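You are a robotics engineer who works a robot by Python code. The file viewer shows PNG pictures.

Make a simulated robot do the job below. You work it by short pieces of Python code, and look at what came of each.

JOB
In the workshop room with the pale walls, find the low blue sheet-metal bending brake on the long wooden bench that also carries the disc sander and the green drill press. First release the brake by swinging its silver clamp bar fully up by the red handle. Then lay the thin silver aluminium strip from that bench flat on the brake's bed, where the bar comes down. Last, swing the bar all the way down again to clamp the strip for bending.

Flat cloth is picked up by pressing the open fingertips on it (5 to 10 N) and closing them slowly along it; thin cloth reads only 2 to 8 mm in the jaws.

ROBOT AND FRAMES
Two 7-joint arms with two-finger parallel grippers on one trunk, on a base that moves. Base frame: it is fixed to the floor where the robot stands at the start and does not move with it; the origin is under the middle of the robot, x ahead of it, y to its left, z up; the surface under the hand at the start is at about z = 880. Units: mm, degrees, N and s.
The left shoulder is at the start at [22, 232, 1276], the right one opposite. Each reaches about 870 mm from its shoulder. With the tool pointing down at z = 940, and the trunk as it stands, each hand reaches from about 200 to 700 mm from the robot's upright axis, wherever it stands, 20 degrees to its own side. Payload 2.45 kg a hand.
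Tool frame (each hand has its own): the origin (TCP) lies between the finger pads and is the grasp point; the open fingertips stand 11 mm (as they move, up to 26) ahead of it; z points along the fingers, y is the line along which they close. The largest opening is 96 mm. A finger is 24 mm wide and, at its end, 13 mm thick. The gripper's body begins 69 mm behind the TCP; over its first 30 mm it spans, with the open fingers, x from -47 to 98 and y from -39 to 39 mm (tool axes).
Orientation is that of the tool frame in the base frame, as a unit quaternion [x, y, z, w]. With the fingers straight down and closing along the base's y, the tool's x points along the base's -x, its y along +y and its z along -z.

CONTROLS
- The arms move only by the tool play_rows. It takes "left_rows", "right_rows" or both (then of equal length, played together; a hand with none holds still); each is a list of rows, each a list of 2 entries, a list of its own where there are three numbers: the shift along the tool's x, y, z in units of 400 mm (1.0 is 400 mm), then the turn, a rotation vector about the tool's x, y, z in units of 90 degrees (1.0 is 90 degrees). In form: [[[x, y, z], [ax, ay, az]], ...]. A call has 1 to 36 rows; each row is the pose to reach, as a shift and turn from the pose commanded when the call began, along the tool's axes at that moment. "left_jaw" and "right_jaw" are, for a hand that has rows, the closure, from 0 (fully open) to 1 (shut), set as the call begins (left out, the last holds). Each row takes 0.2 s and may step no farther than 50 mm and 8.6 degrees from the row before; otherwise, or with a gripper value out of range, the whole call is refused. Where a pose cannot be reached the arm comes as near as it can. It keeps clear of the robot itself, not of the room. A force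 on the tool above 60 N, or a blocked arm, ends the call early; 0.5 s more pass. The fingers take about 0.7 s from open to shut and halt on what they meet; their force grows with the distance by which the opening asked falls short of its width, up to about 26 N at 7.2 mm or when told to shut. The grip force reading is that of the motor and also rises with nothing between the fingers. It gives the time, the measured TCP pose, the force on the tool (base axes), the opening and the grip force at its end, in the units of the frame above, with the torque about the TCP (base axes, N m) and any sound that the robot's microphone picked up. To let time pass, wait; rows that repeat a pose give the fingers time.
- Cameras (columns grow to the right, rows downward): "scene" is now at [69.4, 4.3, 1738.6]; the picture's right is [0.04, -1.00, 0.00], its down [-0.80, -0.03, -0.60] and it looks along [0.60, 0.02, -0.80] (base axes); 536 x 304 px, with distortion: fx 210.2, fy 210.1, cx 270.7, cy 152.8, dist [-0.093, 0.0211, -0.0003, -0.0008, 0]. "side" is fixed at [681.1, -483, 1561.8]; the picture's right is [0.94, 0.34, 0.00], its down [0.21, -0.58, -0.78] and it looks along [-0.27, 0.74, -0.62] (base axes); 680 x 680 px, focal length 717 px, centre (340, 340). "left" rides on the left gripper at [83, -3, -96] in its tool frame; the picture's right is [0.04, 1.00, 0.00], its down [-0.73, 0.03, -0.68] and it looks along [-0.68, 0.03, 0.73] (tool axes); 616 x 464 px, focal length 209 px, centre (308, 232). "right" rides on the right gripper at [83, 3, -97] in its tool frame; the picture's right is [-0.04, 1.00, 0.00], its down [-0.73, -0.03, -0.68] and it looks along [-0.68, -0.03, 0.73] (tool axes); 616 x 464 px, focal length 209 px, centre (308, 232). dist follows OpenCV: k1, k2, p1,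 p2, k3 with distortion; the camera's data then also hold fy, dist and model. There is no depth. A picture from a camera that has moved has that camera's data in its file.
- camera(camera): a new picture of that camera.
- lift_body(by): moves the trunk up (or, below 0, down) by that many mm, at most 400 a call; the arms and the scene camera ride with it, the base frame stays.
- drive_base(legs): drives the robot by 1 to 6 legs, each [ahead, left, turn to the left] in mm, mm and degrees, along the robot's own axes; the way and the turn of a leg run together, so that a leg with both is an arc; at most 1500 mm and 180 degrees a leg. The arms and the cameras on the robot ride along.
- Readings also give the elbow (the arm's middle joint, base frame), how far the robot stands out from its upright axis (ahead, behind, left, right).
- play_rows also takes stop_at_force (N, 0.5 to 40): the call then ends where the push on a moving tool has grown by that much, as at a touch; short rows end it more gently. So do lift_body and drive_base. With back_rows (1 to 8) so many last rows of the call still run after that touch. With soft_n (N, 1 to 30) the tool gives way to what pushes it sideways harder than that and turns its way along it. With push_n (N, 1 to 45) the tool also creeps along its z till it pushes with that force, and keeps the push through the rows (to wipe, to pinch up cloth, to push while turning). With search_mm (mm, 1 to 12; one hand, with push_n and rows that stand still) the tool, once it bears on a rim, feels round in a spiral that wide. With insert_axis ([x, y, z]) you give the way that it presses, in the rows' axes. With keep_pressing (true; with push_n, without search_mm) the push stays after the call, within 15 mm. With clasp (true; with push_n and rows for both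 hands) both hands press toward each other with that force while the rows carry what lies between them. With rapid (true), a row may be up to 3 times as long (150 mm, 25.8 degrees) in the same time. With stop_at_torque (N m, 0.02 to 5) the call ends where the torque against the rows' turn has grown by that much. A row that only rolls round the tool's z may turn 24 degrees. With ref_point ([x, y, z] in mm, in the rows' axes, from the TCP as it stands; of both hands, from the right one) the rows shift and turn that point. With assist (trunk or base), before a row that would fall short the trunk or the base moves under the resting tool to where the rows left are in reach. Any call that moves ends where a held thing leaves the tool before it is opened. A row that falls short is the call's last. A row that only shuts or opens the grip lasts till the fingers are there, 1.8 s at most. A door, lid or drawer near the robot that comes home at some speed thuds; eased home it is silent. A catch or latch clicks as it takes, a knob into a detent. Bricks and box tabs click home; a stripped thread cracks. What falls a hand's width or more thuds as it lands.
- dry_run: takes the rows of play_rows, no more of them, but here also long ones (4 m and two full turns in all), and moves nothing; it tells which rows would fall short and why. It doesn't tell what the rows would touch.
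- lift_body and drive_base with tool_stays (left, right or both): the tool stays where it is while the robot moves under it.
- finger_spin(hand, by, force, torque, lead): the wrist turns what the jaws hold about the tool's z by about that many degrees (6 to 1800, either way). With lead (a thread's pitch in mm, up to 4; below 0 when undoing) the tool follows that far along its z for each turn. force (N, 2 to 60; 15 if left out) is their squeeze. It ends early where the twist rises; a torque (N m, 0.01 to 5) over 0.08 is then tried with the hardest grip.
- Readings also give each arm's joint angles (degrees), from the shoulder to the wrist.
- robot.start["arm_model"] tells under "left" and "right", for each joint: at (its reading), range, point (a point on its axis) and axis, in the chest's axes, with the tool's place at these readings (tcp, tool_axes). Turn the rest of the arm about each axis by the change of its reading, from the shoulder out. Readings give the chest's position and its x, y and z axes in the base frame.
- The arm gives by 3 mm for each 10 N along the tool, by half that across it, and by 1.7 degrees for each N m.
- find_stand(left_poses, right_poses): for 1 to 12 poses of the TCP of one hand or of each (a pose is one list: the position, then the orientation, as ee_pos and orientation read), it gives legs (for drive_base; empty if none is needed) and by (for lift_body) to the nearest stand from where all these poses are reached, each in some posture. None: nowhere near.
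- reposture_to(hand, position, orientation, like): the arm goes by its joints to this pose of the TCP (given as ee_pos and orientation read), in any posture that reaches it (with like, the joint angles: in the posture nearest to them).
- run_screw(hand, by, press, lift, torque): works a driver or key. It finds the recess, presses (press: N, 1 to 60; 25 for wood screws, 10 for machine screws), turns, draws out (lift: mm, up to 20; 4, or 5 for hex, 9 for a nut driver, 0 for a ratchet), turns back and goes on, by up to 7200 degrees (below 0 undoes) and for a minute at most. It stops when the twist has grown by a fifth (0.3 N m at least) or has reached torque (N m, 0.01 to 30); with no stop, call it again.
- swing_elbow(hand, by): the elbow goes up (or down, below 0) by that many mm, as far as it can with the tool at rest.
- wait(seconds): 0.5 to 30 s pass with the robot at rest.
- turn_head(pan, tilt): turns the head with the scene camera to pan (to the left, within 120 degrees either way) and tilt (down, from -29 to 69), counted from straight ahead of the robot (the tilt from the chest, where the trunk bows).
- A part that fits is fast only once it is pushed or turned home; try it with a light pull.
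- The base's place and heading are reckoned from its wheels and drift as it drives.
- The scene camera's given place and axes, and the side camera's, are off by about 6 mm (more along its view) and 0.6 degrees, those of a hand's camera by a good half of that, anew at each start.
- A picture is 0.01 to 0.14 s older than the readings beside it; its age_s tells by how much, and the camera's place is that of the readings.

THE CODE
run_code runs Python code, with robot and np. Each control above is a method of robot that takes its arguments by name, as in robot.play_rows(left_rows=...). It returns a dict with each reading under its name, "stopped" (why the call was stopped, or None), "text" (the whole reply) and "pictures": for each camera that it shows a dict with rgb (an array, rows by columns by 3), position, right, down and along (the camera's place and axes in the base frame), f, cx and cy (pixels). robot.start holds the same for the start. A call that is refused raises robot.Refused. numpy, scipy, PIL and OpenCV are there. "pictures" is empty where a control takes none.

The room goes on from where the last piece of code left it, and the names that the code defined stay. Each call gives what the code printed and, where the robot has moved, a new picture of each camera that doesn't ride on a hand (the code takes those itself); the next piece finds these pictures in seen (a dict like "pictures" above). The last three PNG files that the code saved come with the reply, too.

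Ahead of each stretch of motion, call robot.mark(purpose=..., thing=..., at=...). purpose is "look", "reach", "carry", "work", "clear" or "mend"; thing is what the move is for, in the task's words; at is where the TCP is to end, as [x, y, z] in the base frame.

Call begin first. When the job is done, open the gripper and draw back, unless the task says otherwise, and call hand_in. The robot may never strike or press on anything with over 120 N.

Request:
begin()

```text
The code runs in /workdir/runs/start0.
t: 0.0
left_ee_pos: [457.2, 252.1, 1322.0]
left_orientation: [0.0, 1.0, -0.001, -0.001]
left_wrist_force: [0.1, -0.5, 0.9]
left_wrist_torque: [0.0, -0.01, 0.0]
left_gripper_width: 96.0
left_finger_force: 0.0
left_joint angles: [115.1, 46.0, -81.3, 92.6, -70.2, 114.7, -127.6]
left_elbow: [255.9, 455.9, 1387.8]
right_ee_pos: [429.7, -143.9, 1313.4]
right_orientation: [0.0, 1.0, 0.0, 0.0]
right_wrist_force: [0.0, -0.1, 0.7]
right_wrist_torque: [0.01, 0.0, -0.01]
right_gripper_width: 95.9
right_finger_force: 0.0
right_joint angles: [112.1, 35.0, -76.8, 98.0, -67.5, 111.7, -110.4]
right_elbow: [298.1, -405.5, 1391.1]
trunk travel left (down, up): [-443.0, 123.0]
robot x, y, heading: [-1.9, 2.6, -0.0]
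stands out: [511.0, 276.0, 533.0, 477.0]
chest position: [6.5, 1.4, 1276.1]
chest axes: [[0.9999, 0.0, -0.012], [0.0, 1.0, -0.0006], [0.012, 0.0006, 0.9999]]
head pan, tilt: [2.4, 53.0]
at 0 s; pictures: scene, side
```

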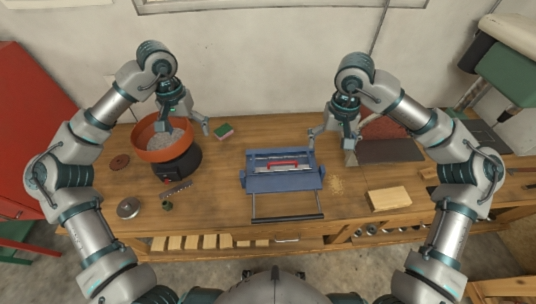

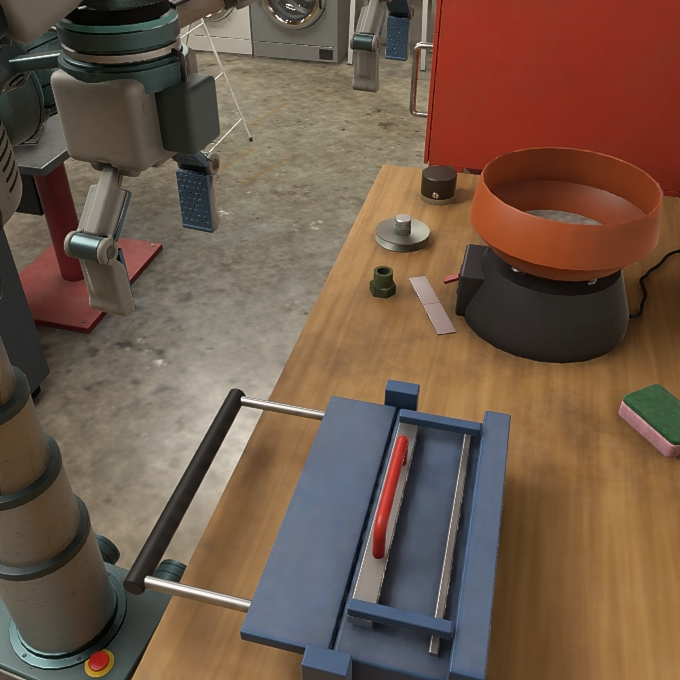

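```python
import numpy as np, cv2, json
from PIL import Image
print(robot.start.keys())
P={}
for c in ['scene','side','left','right']:
    r=robot.camera(camera=c)
    P[c]=r['pictures'][c]
    print(c,{k:v for k,v in P[c].items() if k!='rgb'})
def save(a,name,s=1,box=None):
    im=Image.fromarray(a)
    if box: im=im.crop(box)
    im=im.resize((int(im.width*s),int(im.height*s)),Image.BICUBIC)
    im.save(name)
save(P['scene']['rgb'],'scene.png',5,(100,100,380,260))
save(P['left']['rgb'],'left.png',2)
save(P['right']['rgb'],'right.png',2)
print(robot.start['arm_model'])
print([m for m in dir(robot) if not m.startswith('_')])
```

```text
dict_keys(['stopped', 'text', 't', 'left_ee_pos', 'left_orientation', 'left_wrist_force', 'left_wrist_torque', 'left_gripper_width', 'left_finger_force', 'left_joint angles', 'left_elbow', 'right_ee_pos', 'right_orientation', 'right_wrist_force', 'right_wrist_torque', 'right_gripper_width', 'right_finger_force', 'right_joint angles', 'right_elbow', 'trunk travel left (down, up)', 'robot x, y, heading', 'stands out', 'chest position', 'chest axes', 'head pan, tilt', 'pictures', 'arm_model'])
scene {'position': array([  69.4,    4.3, 1738.6]), 'right': array([ 4.130e-02, -9.991e-01,  4.000e-04]), 'down': array([-0.8008, -0.0333, -0.598 ]), 'along': array([ 0.5975,  0.0243, -0.8015]), 'f': 210.2, 'cx': 270.7, 'cy': 152.8, 'fy': 210.1, 'dist': array([-0.093 ,  0.0211, -0.0003, -0.0008,  0.    ]), 'model': 'radial', 'age_s': 0.031}
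side {'position': array([ 681.1, -483. , 1561.8]), 'right': array([0.9391, 0.3437, 0.    ]), 'down': array([ 0.213 , -0.5821, -0.7847]), 'along': array([-0.2697,  0.7369, -0.6198]), 'f': 716.9, 'cx': 340.0, 'cy': 340.0, 'age_s': 0.024}
left {'position': array([ 375.2,  248.7, 1417.9]), 'right': array([-0.0399,  0.9992, -0.0019]), 'down': array([0.7349, 0.0307, 0.6775]), 'along': array([ 0.677 ,  0.0257, -0.7356]), 'f': 209.3, 'cx': 308.0, 'cy': 232.0, 'age_s': 0.056}
right {'position': array([ 346.2, -139.1, 1408.6]), 'right': array([0.0411, 0.9992, 0.0019]), 'down': array([ 0.7333, -0.0314,  0.6792]), 'along': array([ 0.6786, -0.0265, -0.734 ]), 'f': 209.3, 'cx': 308.0, 'cy': 232.0, 'age_s': 0.043}
{'left': {'at': [115.08, 46.02, -81.29, 92.61, -70.2, 114.7, -127.65], 'range': [[-66.0, 170.0], [-23.0, 147.0], [-147.0, 147.0], [2.0, 144.0], [-164.0, 164.0], [-115.0, 115.0], [-172.0, 172.0]], 'point': [[15.0, 160.6, 1.3], [15.0, 231.6, 1.4], [79.7, 305.7, 32.0], [248.1, 457.6, 116.8], [323.6, 405.7, 169.6], [441.9, 250.9, 261.5], [442.7, 250.8, 206.5]], 'axis': [[0.0, -1.0, -0.0006], [-0.4273, -0.0006, 0.9041], [-0.6278, -0.7194, -0.2972], [0.5209, -0.1047, -0.8472], [-0.5492, 0.7186, -0.4265], [0.7913, 0.6114, 0.0112], [-0.0147, 0.0008, 0.9999]], 'slides': [False, False, False, False, False, False, False], 'tcp': [445.0, 250.7, 55.0], 'tool_axes': [[-0.9999, -0.0007, -0.0147], [-0.0007, 1.0, -0.0008], [0.0147, -0.0008, -0.9999]]}, 'right': {'at': [112.1, 35.0, -76.75, 98.04, -67.51, 111.71, -110.45], 'range': [[-66.0, 170.0], [-23.0, 147.0], [-147.0, 147.0], [2.0, 144.0], [-164.0, 164.0], [-115.0, 115.0], [-172.0, 172.0]], 'point': [[15.0, -162.2, 1.1], [15.0, -233.2, 1.1], [93.0, -292.2, 33.1], [288.2, -405.8, 120.7], [345.2, -331.6, 170.0], [414.0, -144.3, 251.2], [414.8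, -144.1, 196.2]], 'axis': [[0.0, -1.0, -0.0006], [0.3798, 0.0006, -0.9251], [0.7578, -0.5738, 0.3107], [-0.4913, -0.1882, 0.8504], [0.3193, 0.8695, 0.3769], [-0.9367, 0.3499, -0.0138], [0.0156, 0.0022, -0.9999]], 'slides': [False, False, False, False, False, False, False], 'tcp': [417.2, -143.8, 44.7], 'tool_axes': [[-0.9999, 0.0006, -0.0156], [0.0005, 1.0, 0.0022], [0.0156, 0.0022, -0.9999]]}}
['Refused', 'start']
at 0 s; pictures: scene.png, left.png, right.png
```

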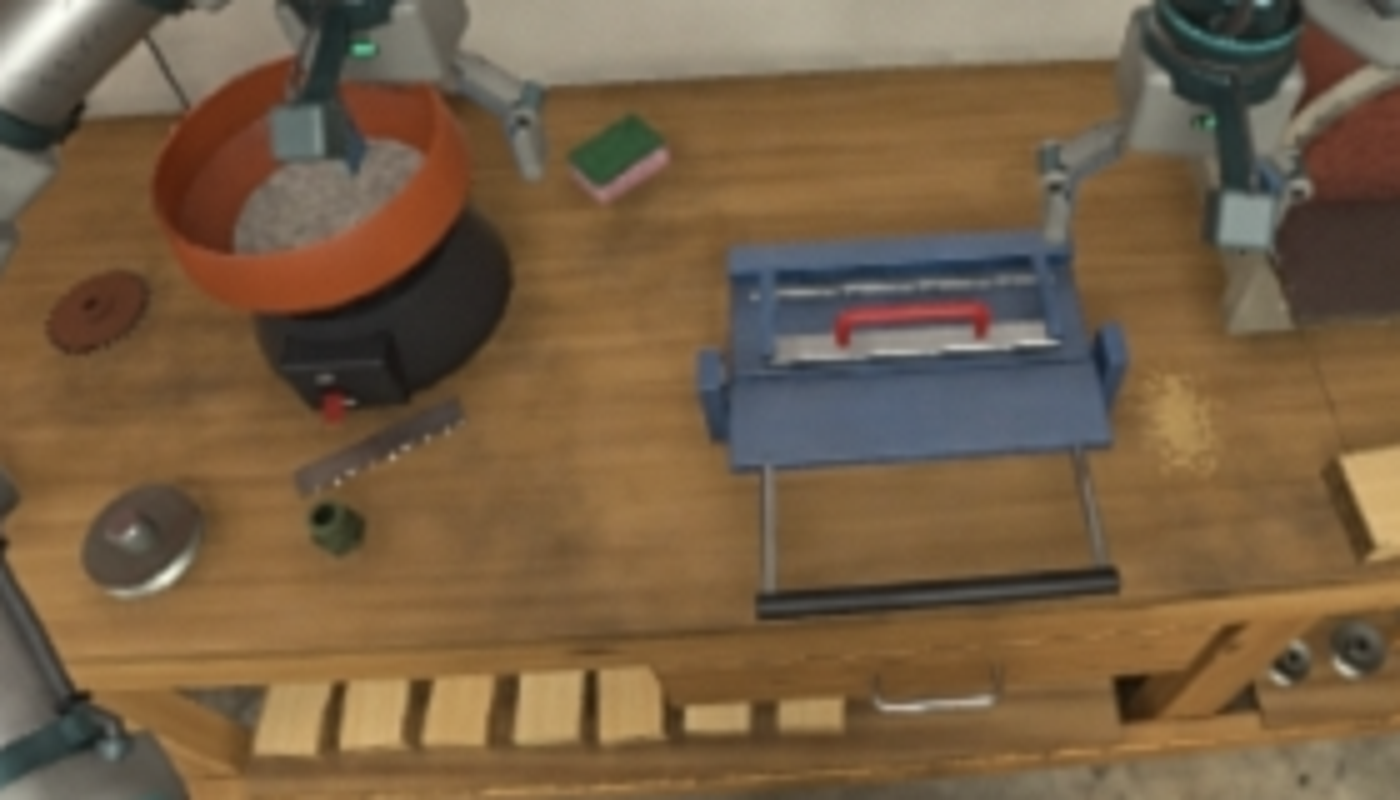

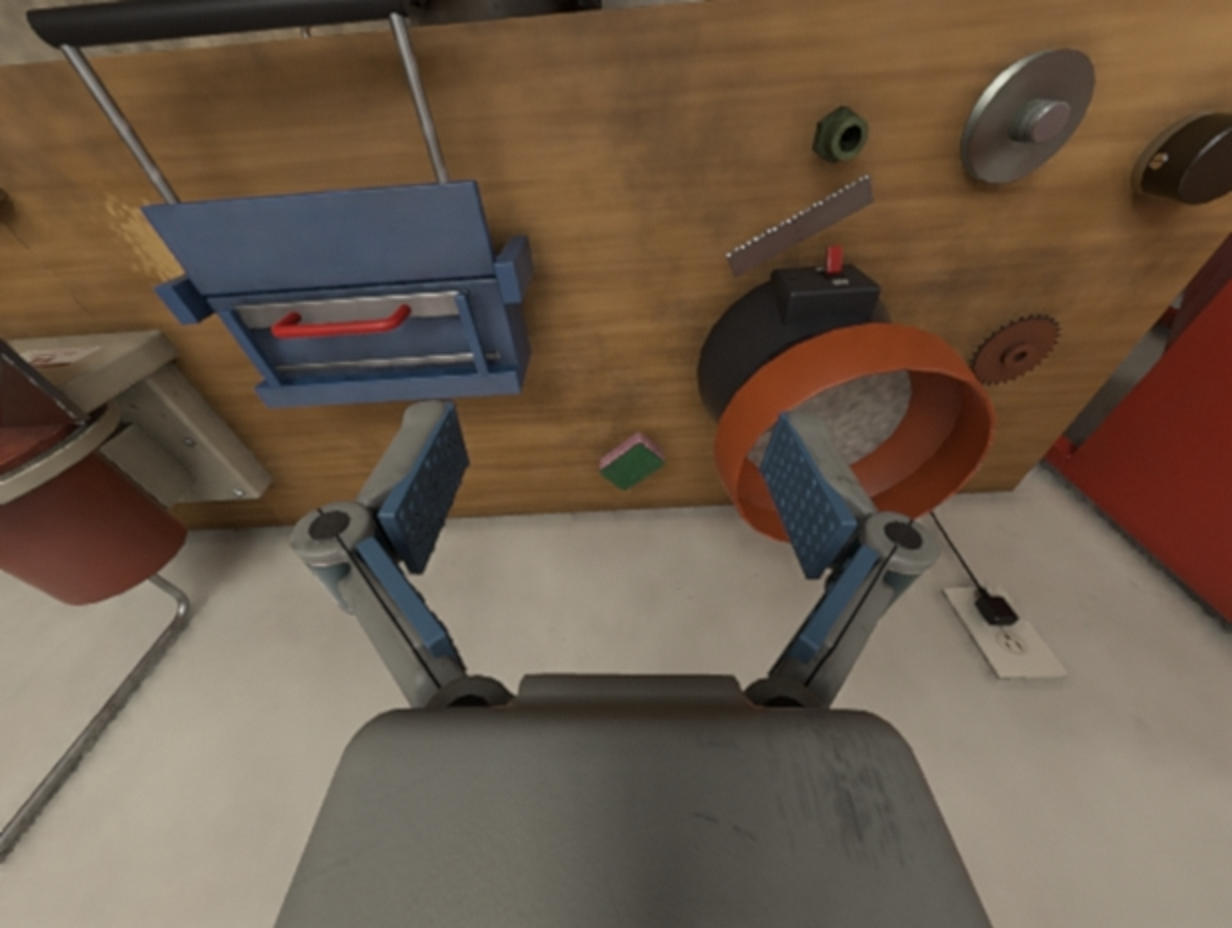

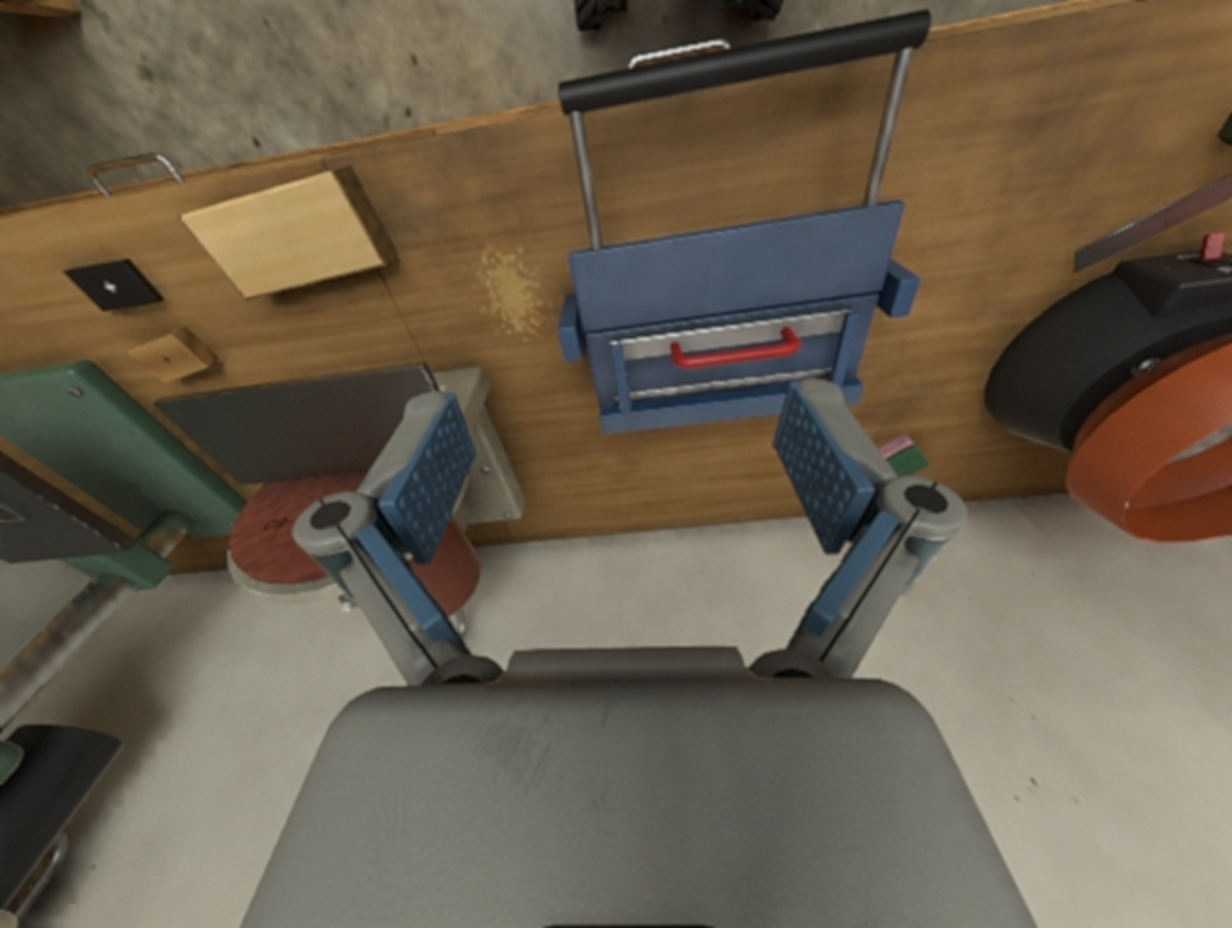

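```python
from PIL import ImageDraw
def zoom(p,name,box,s,grid=10,pts=None):
    a=p['rgb'] if isinstance(p,dict) else p
    im=Image.fromarray(a).crop(box).resize(((box[2]-box[0])*s,(box[3]-box[1])*s),Image.BICUBIC)
    d=ImageDraw.Draw(im)
    if grid:
        for x in range((box[0]//grid+1)*grid,box[2],grid):
            X=(x-box[0]+.5)*s
            d.line([(X,0),(X,8)],fill=(255,255,0)); d.text((X+2,8),str(x),fill=(255,255,0))
        for y in range((box[1]//grid+1)*grid,box[3],grid):
            Y=(y-box[1]+.5)*s
            d.line([(0,Y),(8,Y)],fill=(255,255,0)); d.text((10,Y-5),str(y),fill=(255,255,0))
    if pts is not None:
        for u,v in pts:
            X=(u-box[0]+.5)*s;Y=(v-box[1]+.5)*s
            d.ellipse([X-2,Y-2,X+2,Y+2],fill=(0,255,0))
    im.save(name)
zoom(P['side'],'a.png',(280,370,530,680),4,20)
zoom(P['side'],'b.png',(350,240,510,370),8)
zoom(P['right'],'c.png',(270,90,470,230),7)
```

```text
at 0 s; pictures: a.png, b.png, c.png
```

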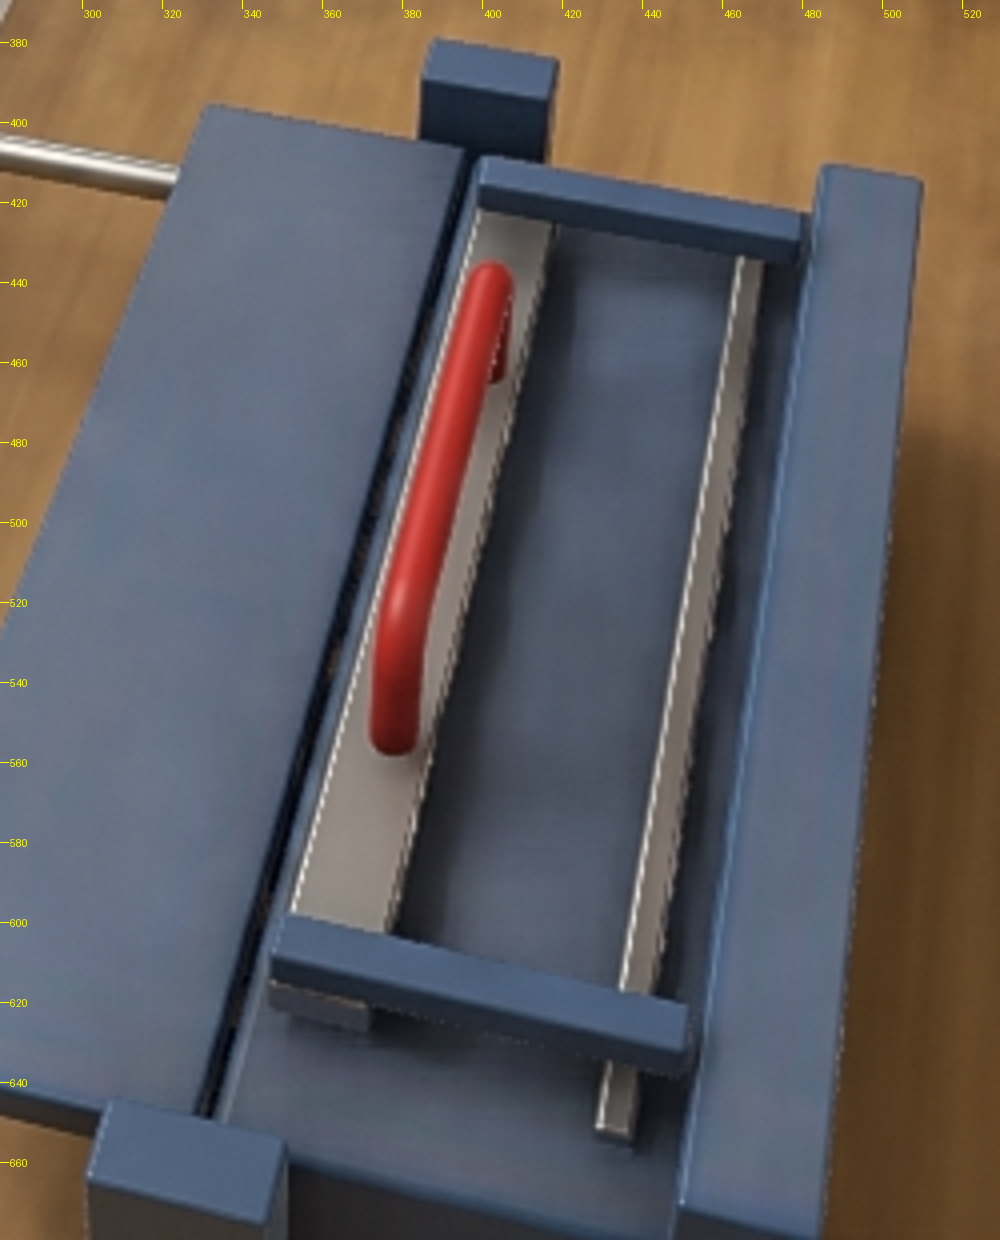

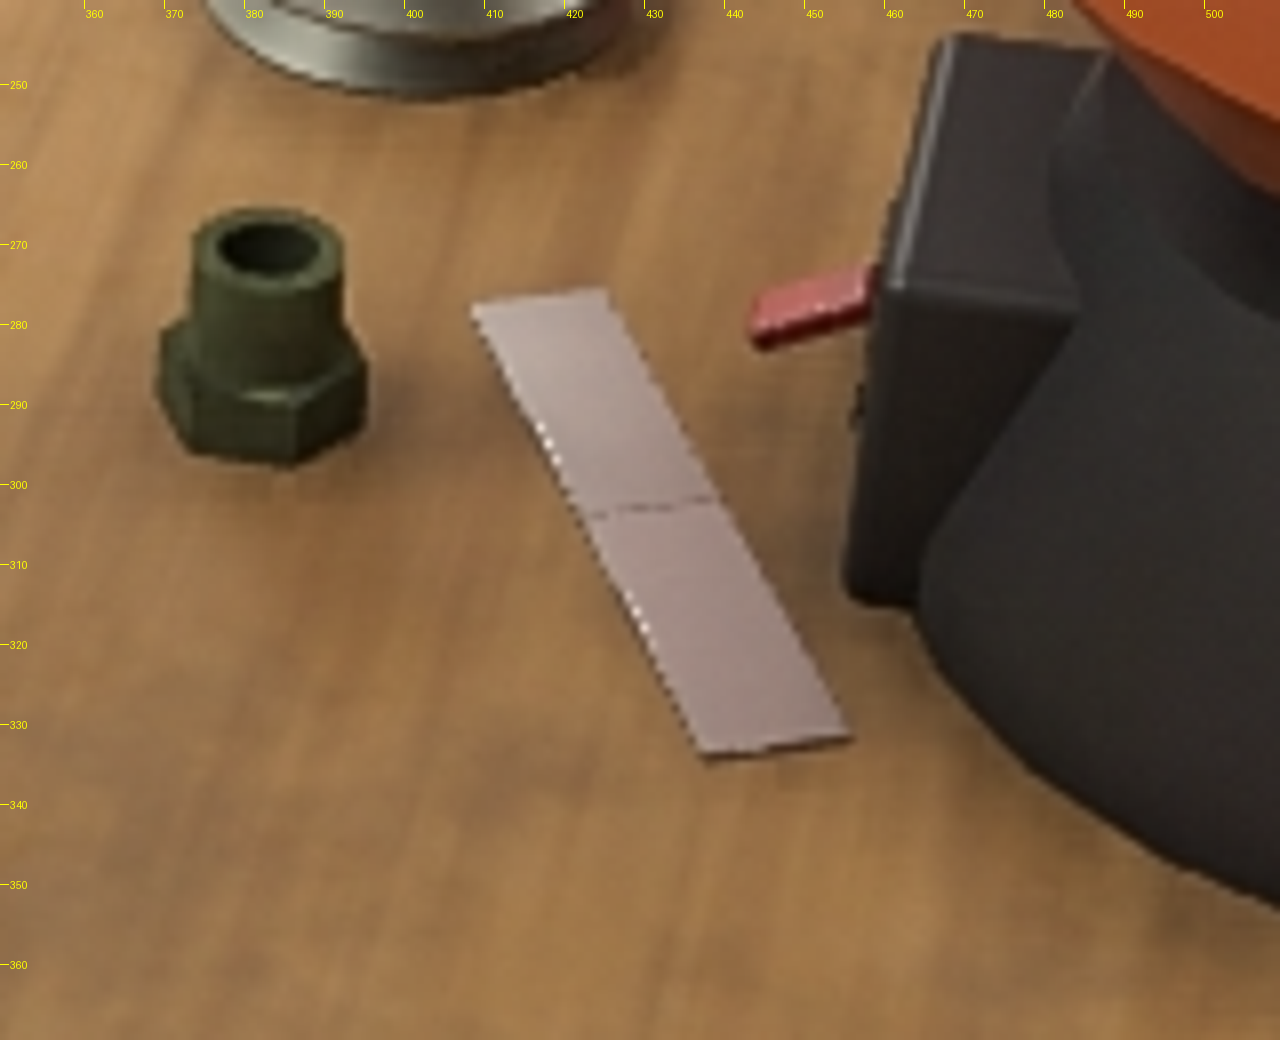

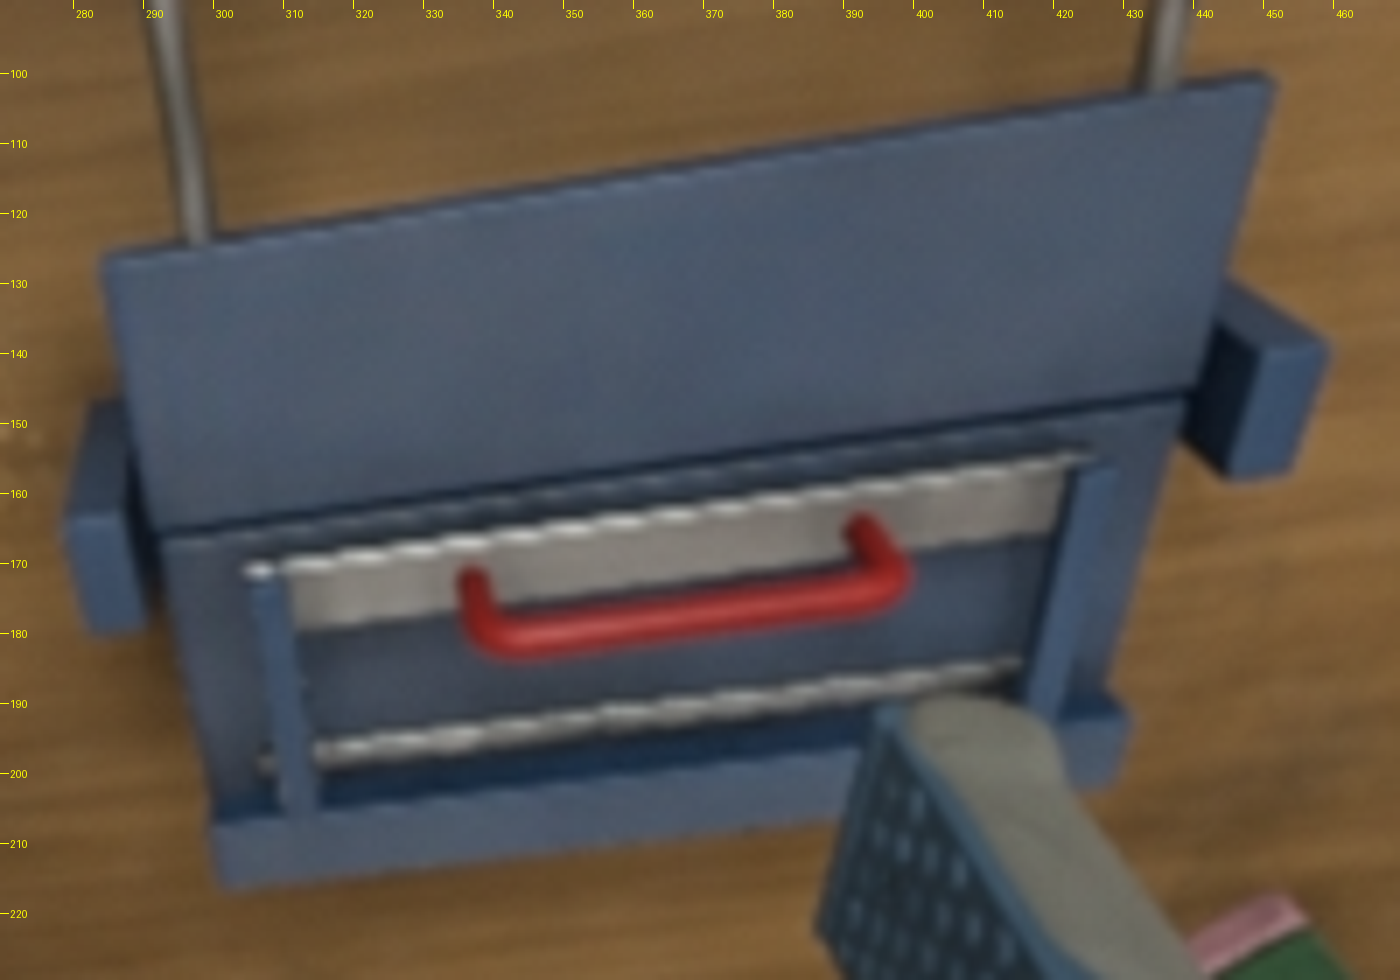

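```python
zoom(P['left'],'a.png',(60,80,280,215),7)
zoom(P['left'],'b.png',(340,40,470,170),9)
zoom(P['scene'],'c.png',(230,135,335,230),12)
```

```text
at 0 s; pictures: a.png, b.png, c.png
```

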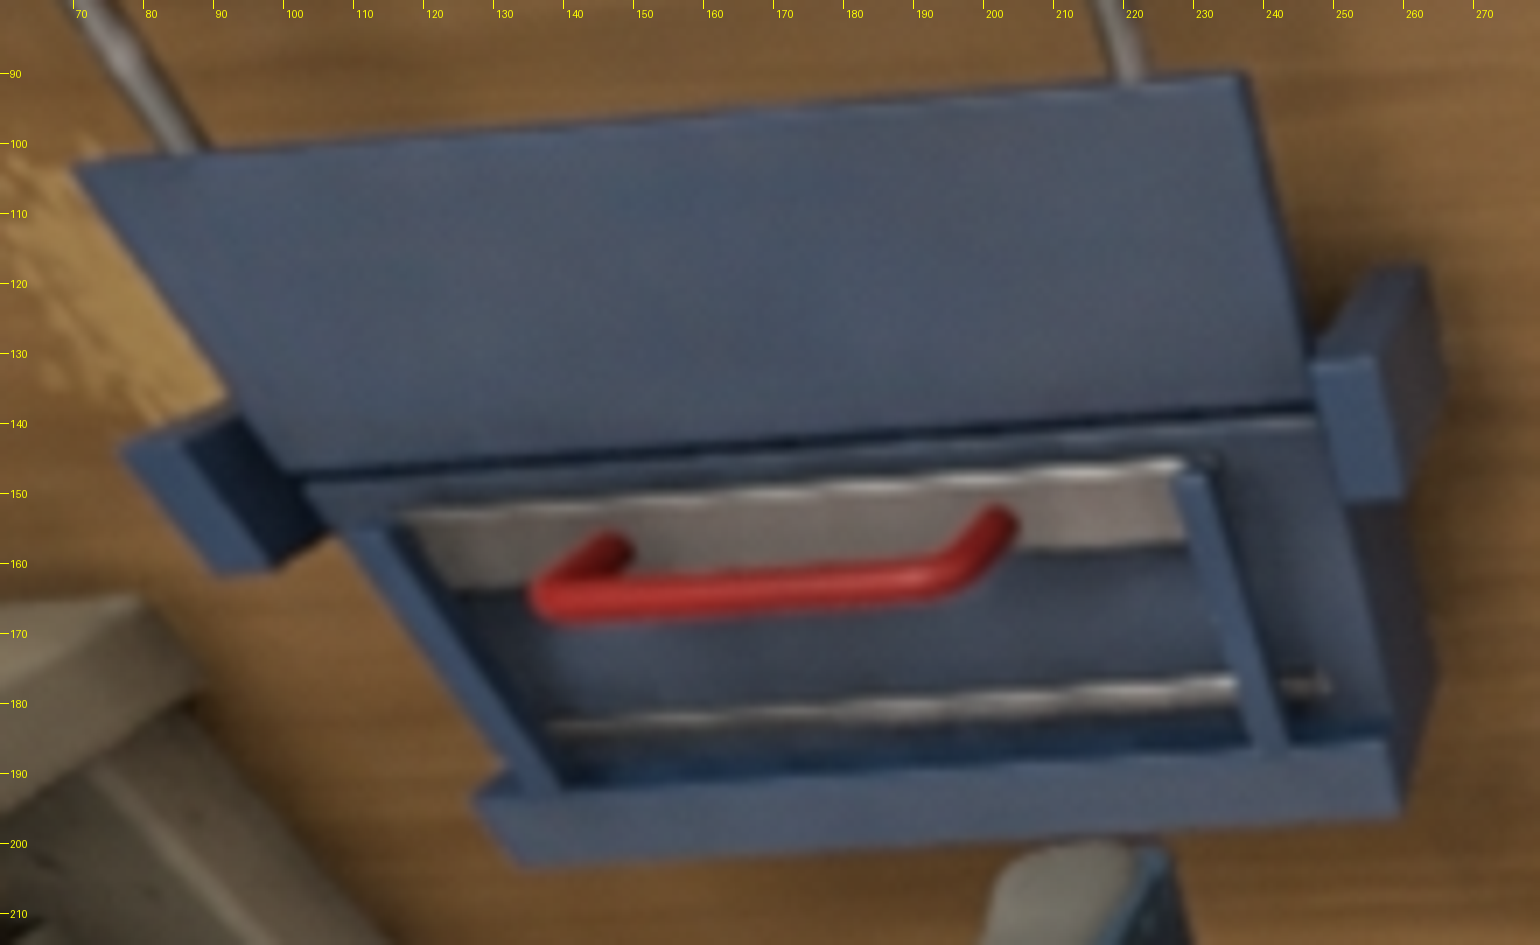

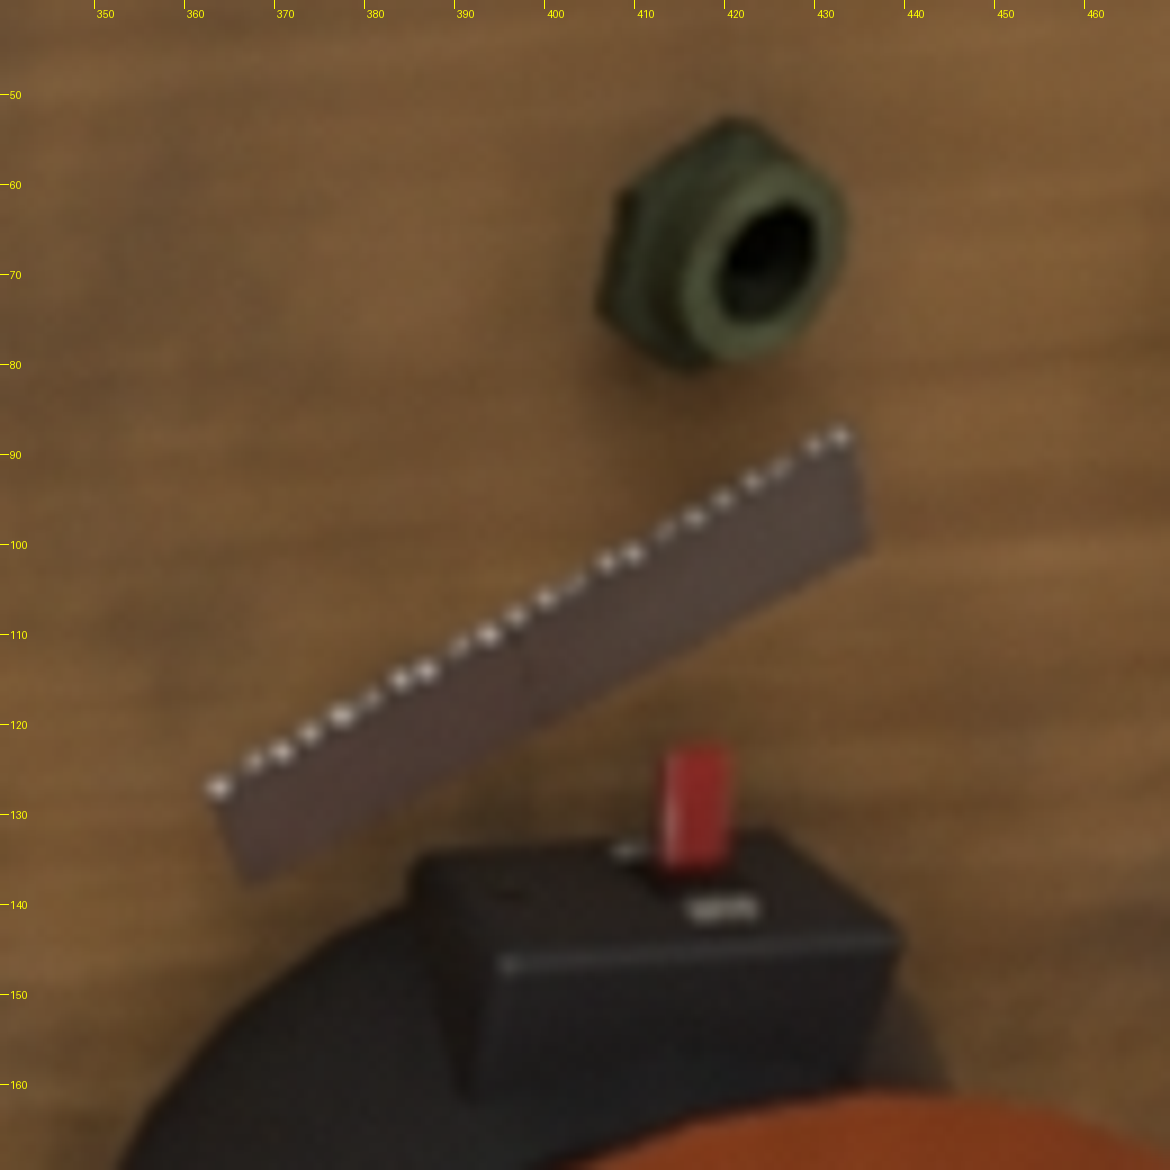

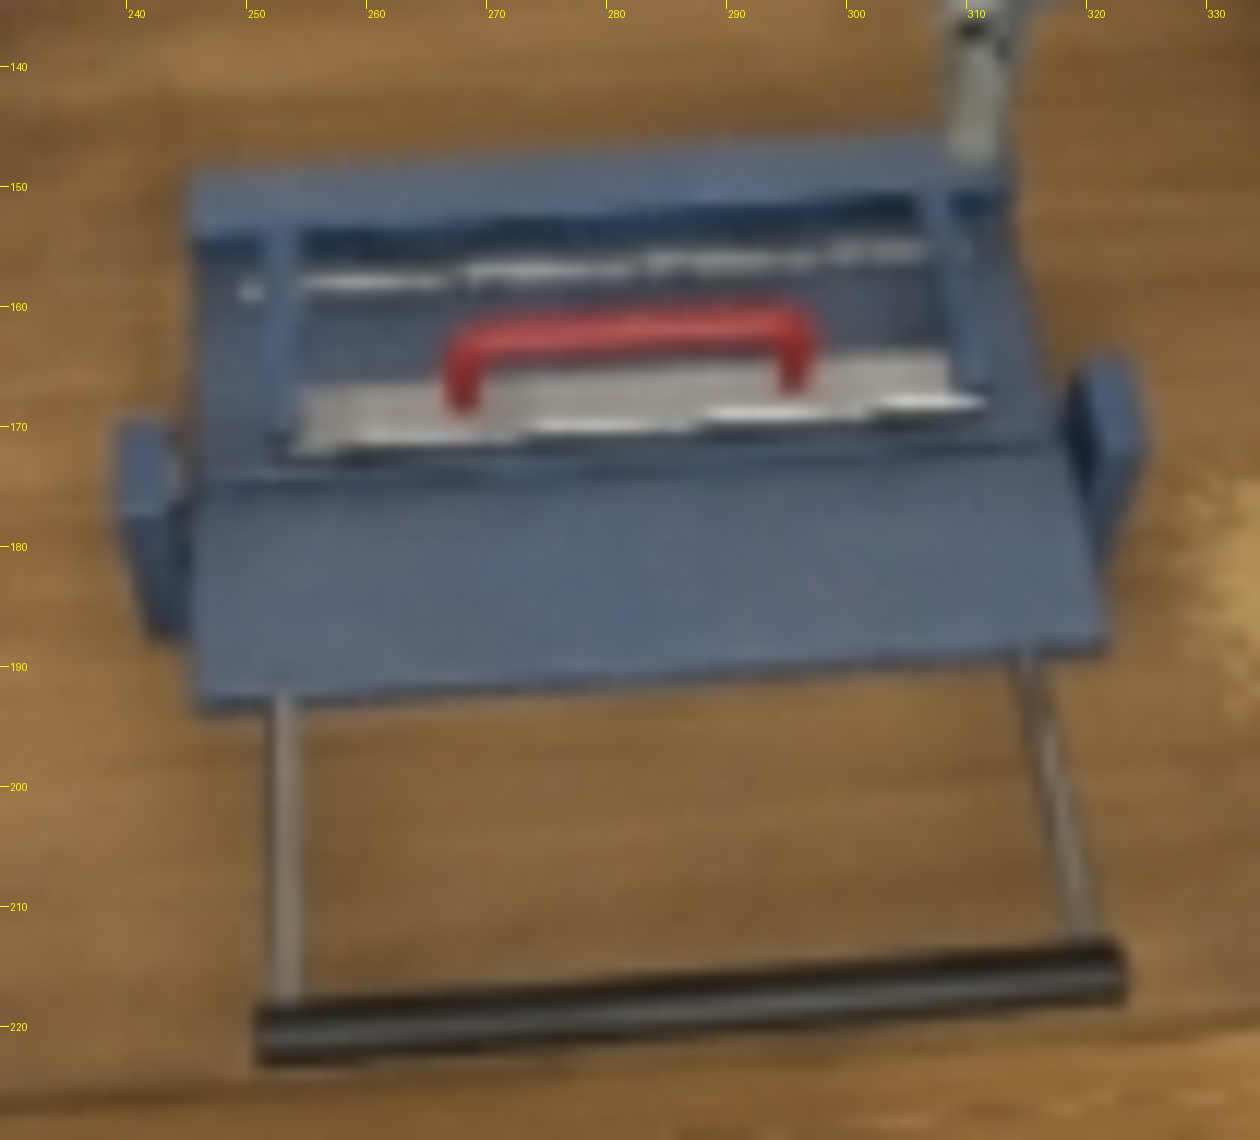

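```python
from scipy.spatial.transform import Rotation as R, Slerp
from scipy.optimize import least_squares
np.set_printoptions(precision=1,suppress=True,linewidth=150)
def camR(p):
    M=np.array([p['right'],p['down'],p['along']]).T
    return R.from_matrix(M).as_matrix()
def proj(p,X):
    X=np.atleast_2d(X).astype(float)
    c=(X-p['position'])@camR(p)
    x=c[:,0]/c[:,2];y=c[:,1]/c[:,2]
    if 'dist' in p:
        k1,k2,p1,p2,k3=p['dist'];r2=x*x+y*y;d=1+k1*r2+k2*r2*r2+k3*r2**3
        x,y=x*d+2*p1*x*y+p2*(r2+2*x*x),y*d+p1*(r2+2*y*y)+2*p2*x*y
    return np.c_[p['f']*x+p['cx'],p.get('fy',p['f'])*y+p['cy']]
def ray(p,uv):
    if 'dist' in p:
        K=np.array([[p['f'],0,p['cx']],[0,p['fy'],p['cy']],[0,0,1]])
        x,y=cv2.undistortPoints(np.array([[uv]],float),K,np.array(p['dist']))[0,0]
    else: x,y=(uv[0]-p['cx'])/p['f'],(uv[1]-p['cy'])/p['f']
    d=camR(p)@np.array([x,y,1]);return d/np.linalg.norm(d)
def onz(p,uv,z):
    d=ray(p,uv);return p['position']+d*(z-p['position'][2])/d[2]
def tri(obs):
    A=np.zeros((3,3));b=np.zeros(3)
    for p,uv in obs:
        d=ray(p,uv);M=np.eye(3)-np.outer(d,d);A+=M;b+=M@p['position']
    return np.linalg.solve(A,b)
def Z(b0,b1,s): return lambda X,Y:(b0+X/s,b1+Y/s)
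S=Z(280,370,4);Rr=Z(270,90,7);L=Z(60,80,7);C=Z(230,135,12);S2=Z(350,240,8);L2=Z(340,40,9);C2=Z(100,100,5);H=Z(0,0,2)
OB={
'leafFL':{'side':S(207,104),'right':Rr(1275,78),'left':L(1243,75),'scene':C(192,703)},
'leafFR':{'side':(241,633),'right':Rr(103,260),'left':L(72,165),'scene':C(1110,643)},
'beamFL':{'side':S(823,164),'right':Rr(1130,712),'left':L(1385,738),'scene':C(188,238)},
'beamBL':{'side':S(923,179),'right':Rr(1113,783),'left':L(1402,815),'scene':C(190,175)},
'beamFR':{'side':S(681,1206),'right':Rr(211,824),'left':L(470,797)},
'beamBR':{'side':S(820,1238),'right':Rr(220,890),'left':L(520,868)},
'LcFO':{'side':S(434,38),'right':Rr(1331,342),'left':L(1373,357)},
'LcBO':{'side':S(558,59),'right':Rr(1291,472),'left':L(1402,497)},
'LcBI':{'side':S(551,100),'right':Rr(1226,478),'left':L(1342,500)},
'LcFI':{'side':S(422,78),'right':Rr(1256,350),'left':L(1310,360)},
'RcFI':{'side':S(109,1100),'right':Rr(128,510),'left':L(180,443)},
'RcBI':{'side':S(286,1140),'right':Rr(146,630),'left':L(275,570)},
'RcBO':{'side':S(265,1222),'right':Rr(86,635),'left':L(218,575)},
'RcFO':{'side':S(88,1178),'right':Rr(64,516),'left':L(120,447)},
'sA':{'side':S2(470,304),'left':L2(853,428),'scene':C2(301,497)},
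'sB':{'side':S2(606,288),'left':L2(874,548),'scene':C2(294,472)},
'sC':{'side':S2(853,736),'left':L2(250,888),'scene':C2(457,399),'right':H(1075,271)},
'sD':{'side':S2(702,756),'left':L2(208,790),'scene':C2(466,422),'right':H(1075,252)},
'nut':{'side':S2(268,248),'left':L2(767,263),'scene':C2(323,516)},
'sw':{'side':S2(757,315),'left':L2(698,750),'right':H(1215,236)},
'boxFR':{'side':S2(895,288),'left':L2(505,965)},
'boxFL':{'side':S2(945,36),'left':L2(902,937)},
}
def adj(p,d):
    q=dict(p);M=R.from_rotvec(np.radians(d[3:])).as_matrix()@camR(p)
    q['position']=p['position']+d[:3];q['right'],q['down'],q['along']=M.T;return q
cams=['side','scene','left','right'];names=list(OB)
X0=np.array([tri([(P[c],uv) for c,uv in OB[n].items()]) for n in names])
def res(v):
    D=v[:24].reshape(4,6);X=v[24:].reshape(-1,3);r=[]
    Q={c:adj(P[c],D[i]) for i,c in enumerate(cams)}
    for i,n in enumerate(names):
        for c,uv in OB[n].items(): r+=list((proj(Q[c],X[i])[0]-uv)/0.5)
    for i,c in enumerate(cams):
        k=1 if i<2 else .55
        r+=list(D[i,:3]/(4*k))+list(D[i,3:]/(.4*k))
    return np.array(r)
sol=least_squares(res,np.r_[np.zeros(24),X0.ravel()])
D=sol.x[:24].reshape(4,6);X=sol.x[24:].reshape(-1,3)
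print(np.round(D,2).tolist(),np.sqrt(np.mean(sol.fun**2)))
for n,a,b in zip(names,X0,X):print(n,a,b)
Q={c:adj(P[c],D[i]) for i,c in enumerate(cams)}
```

```text
[[-2.18, 2.33, -1.18, -0.02, -0.01, 0.12], [-0.08, 0.27, 3.1, 0.35, -0.32, -0.29], [-1.84, 0.62, -2.6, 0.2, 0.14, -0.08], [2.53, -1.4, 2.02, -0.15, -0.1, 0.01]] 0.5269133727264853
leafFL [445.3 122.7 959.3] [445.9 123.8 960.5]
leafFR [ 478.2 -193.6  960.2] [ 478.8 -193.2  960.5]
beamFL [629.1 141.9 977.6] [629.6 142.4 979.7]
beamBL [657.7 144.6 979.3] [658.  145.1 981.1]
beamFR [ 663.7 -174.3  981.7] [ 662.6 -174.   981.3]
beamBR [ 692.4 -172.1  983.1] [ 690.8 -171.5  982.9]
LcFO [508.7 153.7 982.4] [507.8 154.2 981.5]
LcBO [546.8 157.8 982.8] [545.9 158.2 981.8]
LcBI [548.9 139.9 981.9] [548.2 140.6 980.9]
LcFI [510.5 135.4 981.2] [509.8 135.8 980.8]
RcFI [ 544.5 -192.7  982.1] [ 543.6 -192.9  980.6]
RcBI [ 583.2 -189.6  983.3] [ 582.1 -189.4  982.5]
RcBO [ 585.  -208.3  983.4] [ 583.9 -207.5  982.9]
RcFO [ 546.4 -211.2  982.1] [ 545.8 -210.8  981.2]
sA [436.  520.1 880.7] [435.9 518.2 887.8]
sB [460.7 536.7 879.6] [460.5 535.4 886.5]
sC [544.  403.2 880.7] [544.7 403.6 883.8]
sD [519.6 386.3 882.3] [520.1 385.5 885.8]
nut [404.4 471.7 917.2] [404.6 469.7 924.1]
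sw [501.8 498.2 912.5] [500.7 497.6 912.5]
boxFR [539.7 445.6 959.3] [536.  446.6 958.5]
boxFL [529.  537.  961.4] [525.4 537.6 961. ]
at 0 s; pictures: none, as the robot has not moved
```

```python
def res2(v):
    r=list(res(v));X=v[24:].reshape(-1,3)
    for n in ['sA','sB','sC','sD']: r.append((X[names.index(n),2]-882)/1.0)
    return np.array(r)
sol=least_squares(res2,sol.x)
D=sol.x[:24].reshape(4,6);X=sol.x[24:].reshape(-1,3)
print(np.round(D,2).tolist(),np.sqrt(np.mean(sol.fun**2)))
Q={c:adj(P[c],D[i]) for i,c in enumerate(cams)}
W=dict(zip(names,X))
vv=(W['leafFL']-W['leafFR'])+(W['beamFL']-W['beamFR'])+(W['beamBL']-W['beamBR'])+(W['LcFO']-W['RcFO'])
yaw=np.arctan2(-vv[0],vv[1]);print(np.degrees(yaw))
U=np.array([np.cos(yaw),np.sin(yaw),0]);V=np.array([-np.sin(yaw),np.cos(yaw),0]);Zv=np.array([0,0,1.])
O=np.mean([W[n] for n in names if n[1]=='c'],0);O[2]=0;print(O)
B=np.array([U,V,Zv]).T
tob=lambda x:(np.array(x)-O)@B
frb=lambda x:O+np.array(x)@B.T
for n in names:print(n,W[n],tob(W[n]))
def T(**k):
    x=tri([(Q[c],uv) for c,uv in k.items()]);return tob(x),[np.round(proj(Q[c],x)[0]-uv,1) for c,uv in k.items()]
print('armL top front outer',T(side=S(482,156),right=Rr(1118,463),left=L(1207,472)))
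print('armR top front outer',T(side=S(271,951),right=Rr(250,585),left=L(345,530)))
print('armR top front inner',T(side=S(285,912),right=Rr(283,582),left=L(380,528)))
print('handle foot R',T(side=S(394,738),right=Rr(473,578),left=L(612,550),scene=C(793,382)))
print('handle foot L',T(side=S(485,368),right=Rr(861,525),left=L(997,523),scene=C(463,402)))
print('handle corner R',T(side=S(397,625),right=Rr(490,640),left=L(545,603),scene=C(800,322)))
print('handle corner L',T(side=S(492,280),right=Rr(897,585),left=L(955,574),scene=C(462,345)))
for nm,uv,z in [('armR top back outer',S(686,1046),985),('armR top back inner',S(690,1003),985),('armL top back outer',S(801,211),985),('gap R',S(206,1115),960),('gap L',S(470,150),960),('gauge R top front',S(597,1128),966),('gauge R top back',S(632,1135),966),('gauge R bottom front',S(597,1143),960),('bar R top front',S(270,981),972),('bar R top back',S(370,1003),972),('bar R bottom back',S(369,1032),962)]:
    print(nm,tob(onz(Q['side'],uv,z)))
```

```text
[[-2.59, 1.86, -0.58, -0.12, -0.12, 0.08], [-0.57, -0.15, 3.74, 0.33, -0.3, -0.23], [-1.75, 1.06, -2.86, 0.21, 0.15, -0.07], [2.7, -1.58, 1.33, -0.21, -0.1, 0.0]] 0.5352886264998464
5.901088093210928
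[546.5 -26.8   0. ]
leafFL [446.4 123.9 958.3] [-84.1 160.1 958.3]
leafFR [ 479.3 -194.   958.9] [ -84.1 -159.4  958.9]
beamFL [630.5 142.5 977.7] [101.  159.7 977.7]
beamBL [659.  145.2 979.1] [129.6 159.5 979.1]
beamFR [ 663.4 -174.7  979.8] [ 101.1 -159.1  979.8]
beamBR [ 691.7 -172.2  981.4] [ 129.4 -159.6  981.4]
LcFO [508.5 154.3 979.4] [-19.2 184.1 979.4]
LcBO [546.6 158.4 979.7] [ 19.1 184.2 979.7]
LcBI [548.9 140.6 978.8] [ 19.6 166.3 978.8]
LcFI [510.4 135.9 978.7] [-19.2 165.5 978.7]
RcFI [ 544.2 -193.7  979.2] [ -19.5 -165.8  979.2]
RcBI [ 582.7 -190.1  981. ] [  19.2 -166.1  981. ]
RcBO [ 584.5 -208.3  981.4] [  19.1 -184.4  981.4]
RcFO [ 546.3 -211.5  979.8] [ -19.2 -183.7  979.8]
sA [436.4 521.5 882.5] [-53.1 556.7 882.5]
sB [461.1 538.1 882.1] [-26.9 570.7 882.1]
sC [545.6 404.3 881.4] [ 43.4 428.9 881.4]
sD [521.1 387.1 882.2] [ 17.2 414.3 882.2]
nut [404.9 471.9 920.2] [-89.6 510.6 920.2]
sw [501.5 499.8 908.8] [  9.4 528.4 908.8]
boxFR [536.9 448.2 955.3] [ 39.2 473.5 955.3]
boxFL [526.3 540.  957.4] [ 38.2 565.8 957.4]
armL top front outer (array([  5.9, 130.1, 985.7]), [array([0.3, 0.2]), array([0.2, 0.2]), array([-0.2, -0.3])])
armR top front outer (array([   6.4, -129.3,  987.6]), [array([-0.3,  0.5]), array([ 0.3, -0.1]), array([-0.1,  0.2])])
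armR top front inner (array([   7. , -119. ,  987.1]), [array([-0.4,  0.4]), array([ 0.2, -0.2]), array([-0. ,  0.3])])
handle foot R (array([ 20.3, -60.5, 977.1]), [array([ 0.3, -1. ]), array([-0.2,  0.3]), array([ 0.5, -0.4]), array([0.3, 0. ])])
handle foot L (array([ 20. ,  59.8, 976.9]), [array([ 0.1, -0.6]), array([-0.2,  0.4]), array([ 0.3, -0.3]), array([0.2, 0.1])])
handle corner R (array([  19.7,  -58.5, 1016.4]), [array([ 0.8, -0.1]), array([ 0.2, -0.1]), array([-0.2, -0.2]), array([0.1, 0. ])])
handle corner L (array([  20.9,   59.8, 1011.9]), [array([ 1. , -1.1]), array([-0.4, -0.2]), array([ 0.1, -0.1]), array([0.1, 0.1])])
armR top back outer [  97.4 -126.9  985. ]
armR top back inner [  97.  -116.8  985. ]
armL top back outer [ 96.7 131.6 985. ]
gap R [  -1.6 -154.2  960. ]
gap L [ -2.1 158.7 960. ]
gauge R top front [  81.7 -139.3  966. ]
gauge R top back [  89.2 -138.9  966. ]
gauge R bottom front [  82.2 -139.3  960. ]
bar R top front [   6.  -126.8  972. ]
bar R top back [  28.7 -126.4  972. ]
bar R bottom back [  29.  -127.5  962. ]
at 0 s; pictures: none, as the robot has not moved
```

```python
# bowl rim fit
rim={'side':[(484,174),(500,156),(560,148),(620,160),(655,181),(662,200),(640,222),(580,227),(520,213),(490,192)],
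     'left':[H(742,470),H(760,437),H(830,388),H(910,365),H(965,380),H(993,425),H(975,475),H(930,513),H(800,542),H(752,522)],
     'scene':[C2(153,195),C2(190,122),C2(280,60),C2(440,100),C2(410,180),C2(320,243),C2(230,258),C2(175,240)]}
def rr(v):
    return [np.linalg.norm(onz(Q[c],uv,v[2])[:2]-v[:2])-v[3] for c in rim for uv in rim[c]]
s=least_squares(rr,[650,500,1080,130]);print('bowl',s.x,np.std(s.fun));bowl=s.x
print('back edge',[tob(onz(Q['left'],uv,880)) for uv in [H(200,531),H(600,512),H(1010,491)]])
print('front edge',[tob(onz(Q['side'],uv,880)) for uv in [(383,166),(272,390),(135,678)]])
print('line',onz(Q['side'],S2(583,518),882),onz(Q['side'],S2(720,498),882),(W['sA']+W['sD'])/2,(W['sB']+W['sC'])/2)
# handle line: fit u,z
hp={'side':[S(470,350),S(440,450),S(412,550)],'right':[Rr(560,634),Rr(700,613),Rr(840,593)],'left':[L(620,600),L(760,590),L(900,579)],'scene':[C(530,337),C(640,330),C(750,323)]}
def rh(v):
    r=[]
    for c in hp:
        a,b=proj(Q[c],[frb([v[0],-50,v[1]]),frb([v[0],50,v[1]])]);n=np.array([b[1]-a[1],a[0]-b[0]]);n/=np.linalg.norm(n)
        r+=[(np.array(uv)-a)@n for uv in hp[c]]
    return r
s=least_squares(rh,[19,1016]);print('handle',s.x,s.fun)

ST=dict(robot.start)
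CMD={h:(np.array(ST[h+'_ee_pos'],float),R.from_quat(ST[h+'_orientation'])) for h in ['left','right']}
R0=R.from_quat([0,1,0,0])
def Rz(d):return R.from_rotvec([0,0,np.radians(d)])
def Rax(a,d):return R.from_rotvec(np.array(a)*np.radians(d))
def rows_of(h,poses,frm=None):
    p0,r0=frm or CMD[h]
    return [[(r0.inv().apply(p-p0)/400).tolist(),((r0.inv()*r).as_rotvec()/(np.pi/2)).tolist()] for p,r in poses]
yd=np.degrees(yaw)
def Rh(t):return Rax(V,t)*Rz(yd-90)*R0   # t>0: wrist leans away from robot
hinge=np.array([95.,980.]);h0=np.array([19.,1016.])
def hpos(a,v=-20):
    d=h0-hinge;a=np.radians(a)
    return frb([hinge[0]+d[0]*np.cos(a)+d[1]*np.sin(a),v,hinge[1]-d[0]*np.sin(a)+d[1]*np.cos(a)])
print(Rh(-30).as_matrix())
for t0,t1 in [(-30,15),(-30,30),(-30,45)]:
    poses=[(hpos(0)-Rh(t0).apply([0,0,90]),Rh(t0))]+[(hpos(a),Rh(t0+(t1-t0)*a/100)) for a in range(0,111,10)]
    print(t0,t1,robot.dry_run(right_rows=rows_of('right',poses))['text'])
```

```text
bowl [ 663.9  511.3 1101.4  122.6] 2.7502522500047073
back edge [array([ 473.9, -590.5,  880. ]), array([469.5, 223.3, 880. ]), array([461.2, 984.2, 880. ])]
front edge [array([-186.5,  986.2,  880. ]), array([-190.9,  232.9,  880. ]), array([-188.1, -187.6,  880. ])]
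line [478.7 455.  882. ] [503.1 471.5 882. ] [478.7 454.3 882.3] [503.4 471.2 881.7]
handle [  19.  1018.4] [-0.9  0.2  0.7 -0.3  0.2  0.5 -0.3 -0.2  0.1  0.  -0.  -0.1]
[[-0.1  0.9  0.5]
 [ 1.   0.1  0.1]
 [-0.   0.5 -0.9]]
-30 15 right hand would fall short: row 10, 11, 12, 13 (row 10: the arm is stretched; short by 15.0 mm and 5.0 degrees; no clear posture reaches the last pose from here; it does with the base 200.0 mm ahead and 0.0 to the left; with assist the robot looks for a place from which the rows are in reach)
-30 30 right hand would fall short: row 9, 10, 11, 12, 13 (row 9: the arm is stretched; short by 16.0 mm and 6.0 degrees; no clear posture reaches the last pose from here; it does with the base 300.0 mm ahead and 0.0 to the left; with assist the robot looks for a place from which the rows are in reach)
-30 45 right hand would fall short: row 8, 9, 10, 11, 12, 13 (row 8: the arm is stretched; short by 12.0 mm and 6.0 degrees; no clear posture reaches the last pose from here; it does with the base 300.0 mm ahead and 0.0 to the left; with assist the robot looks for a place from which the rows are in reach)
at 0 s; pictures: scene, side
```

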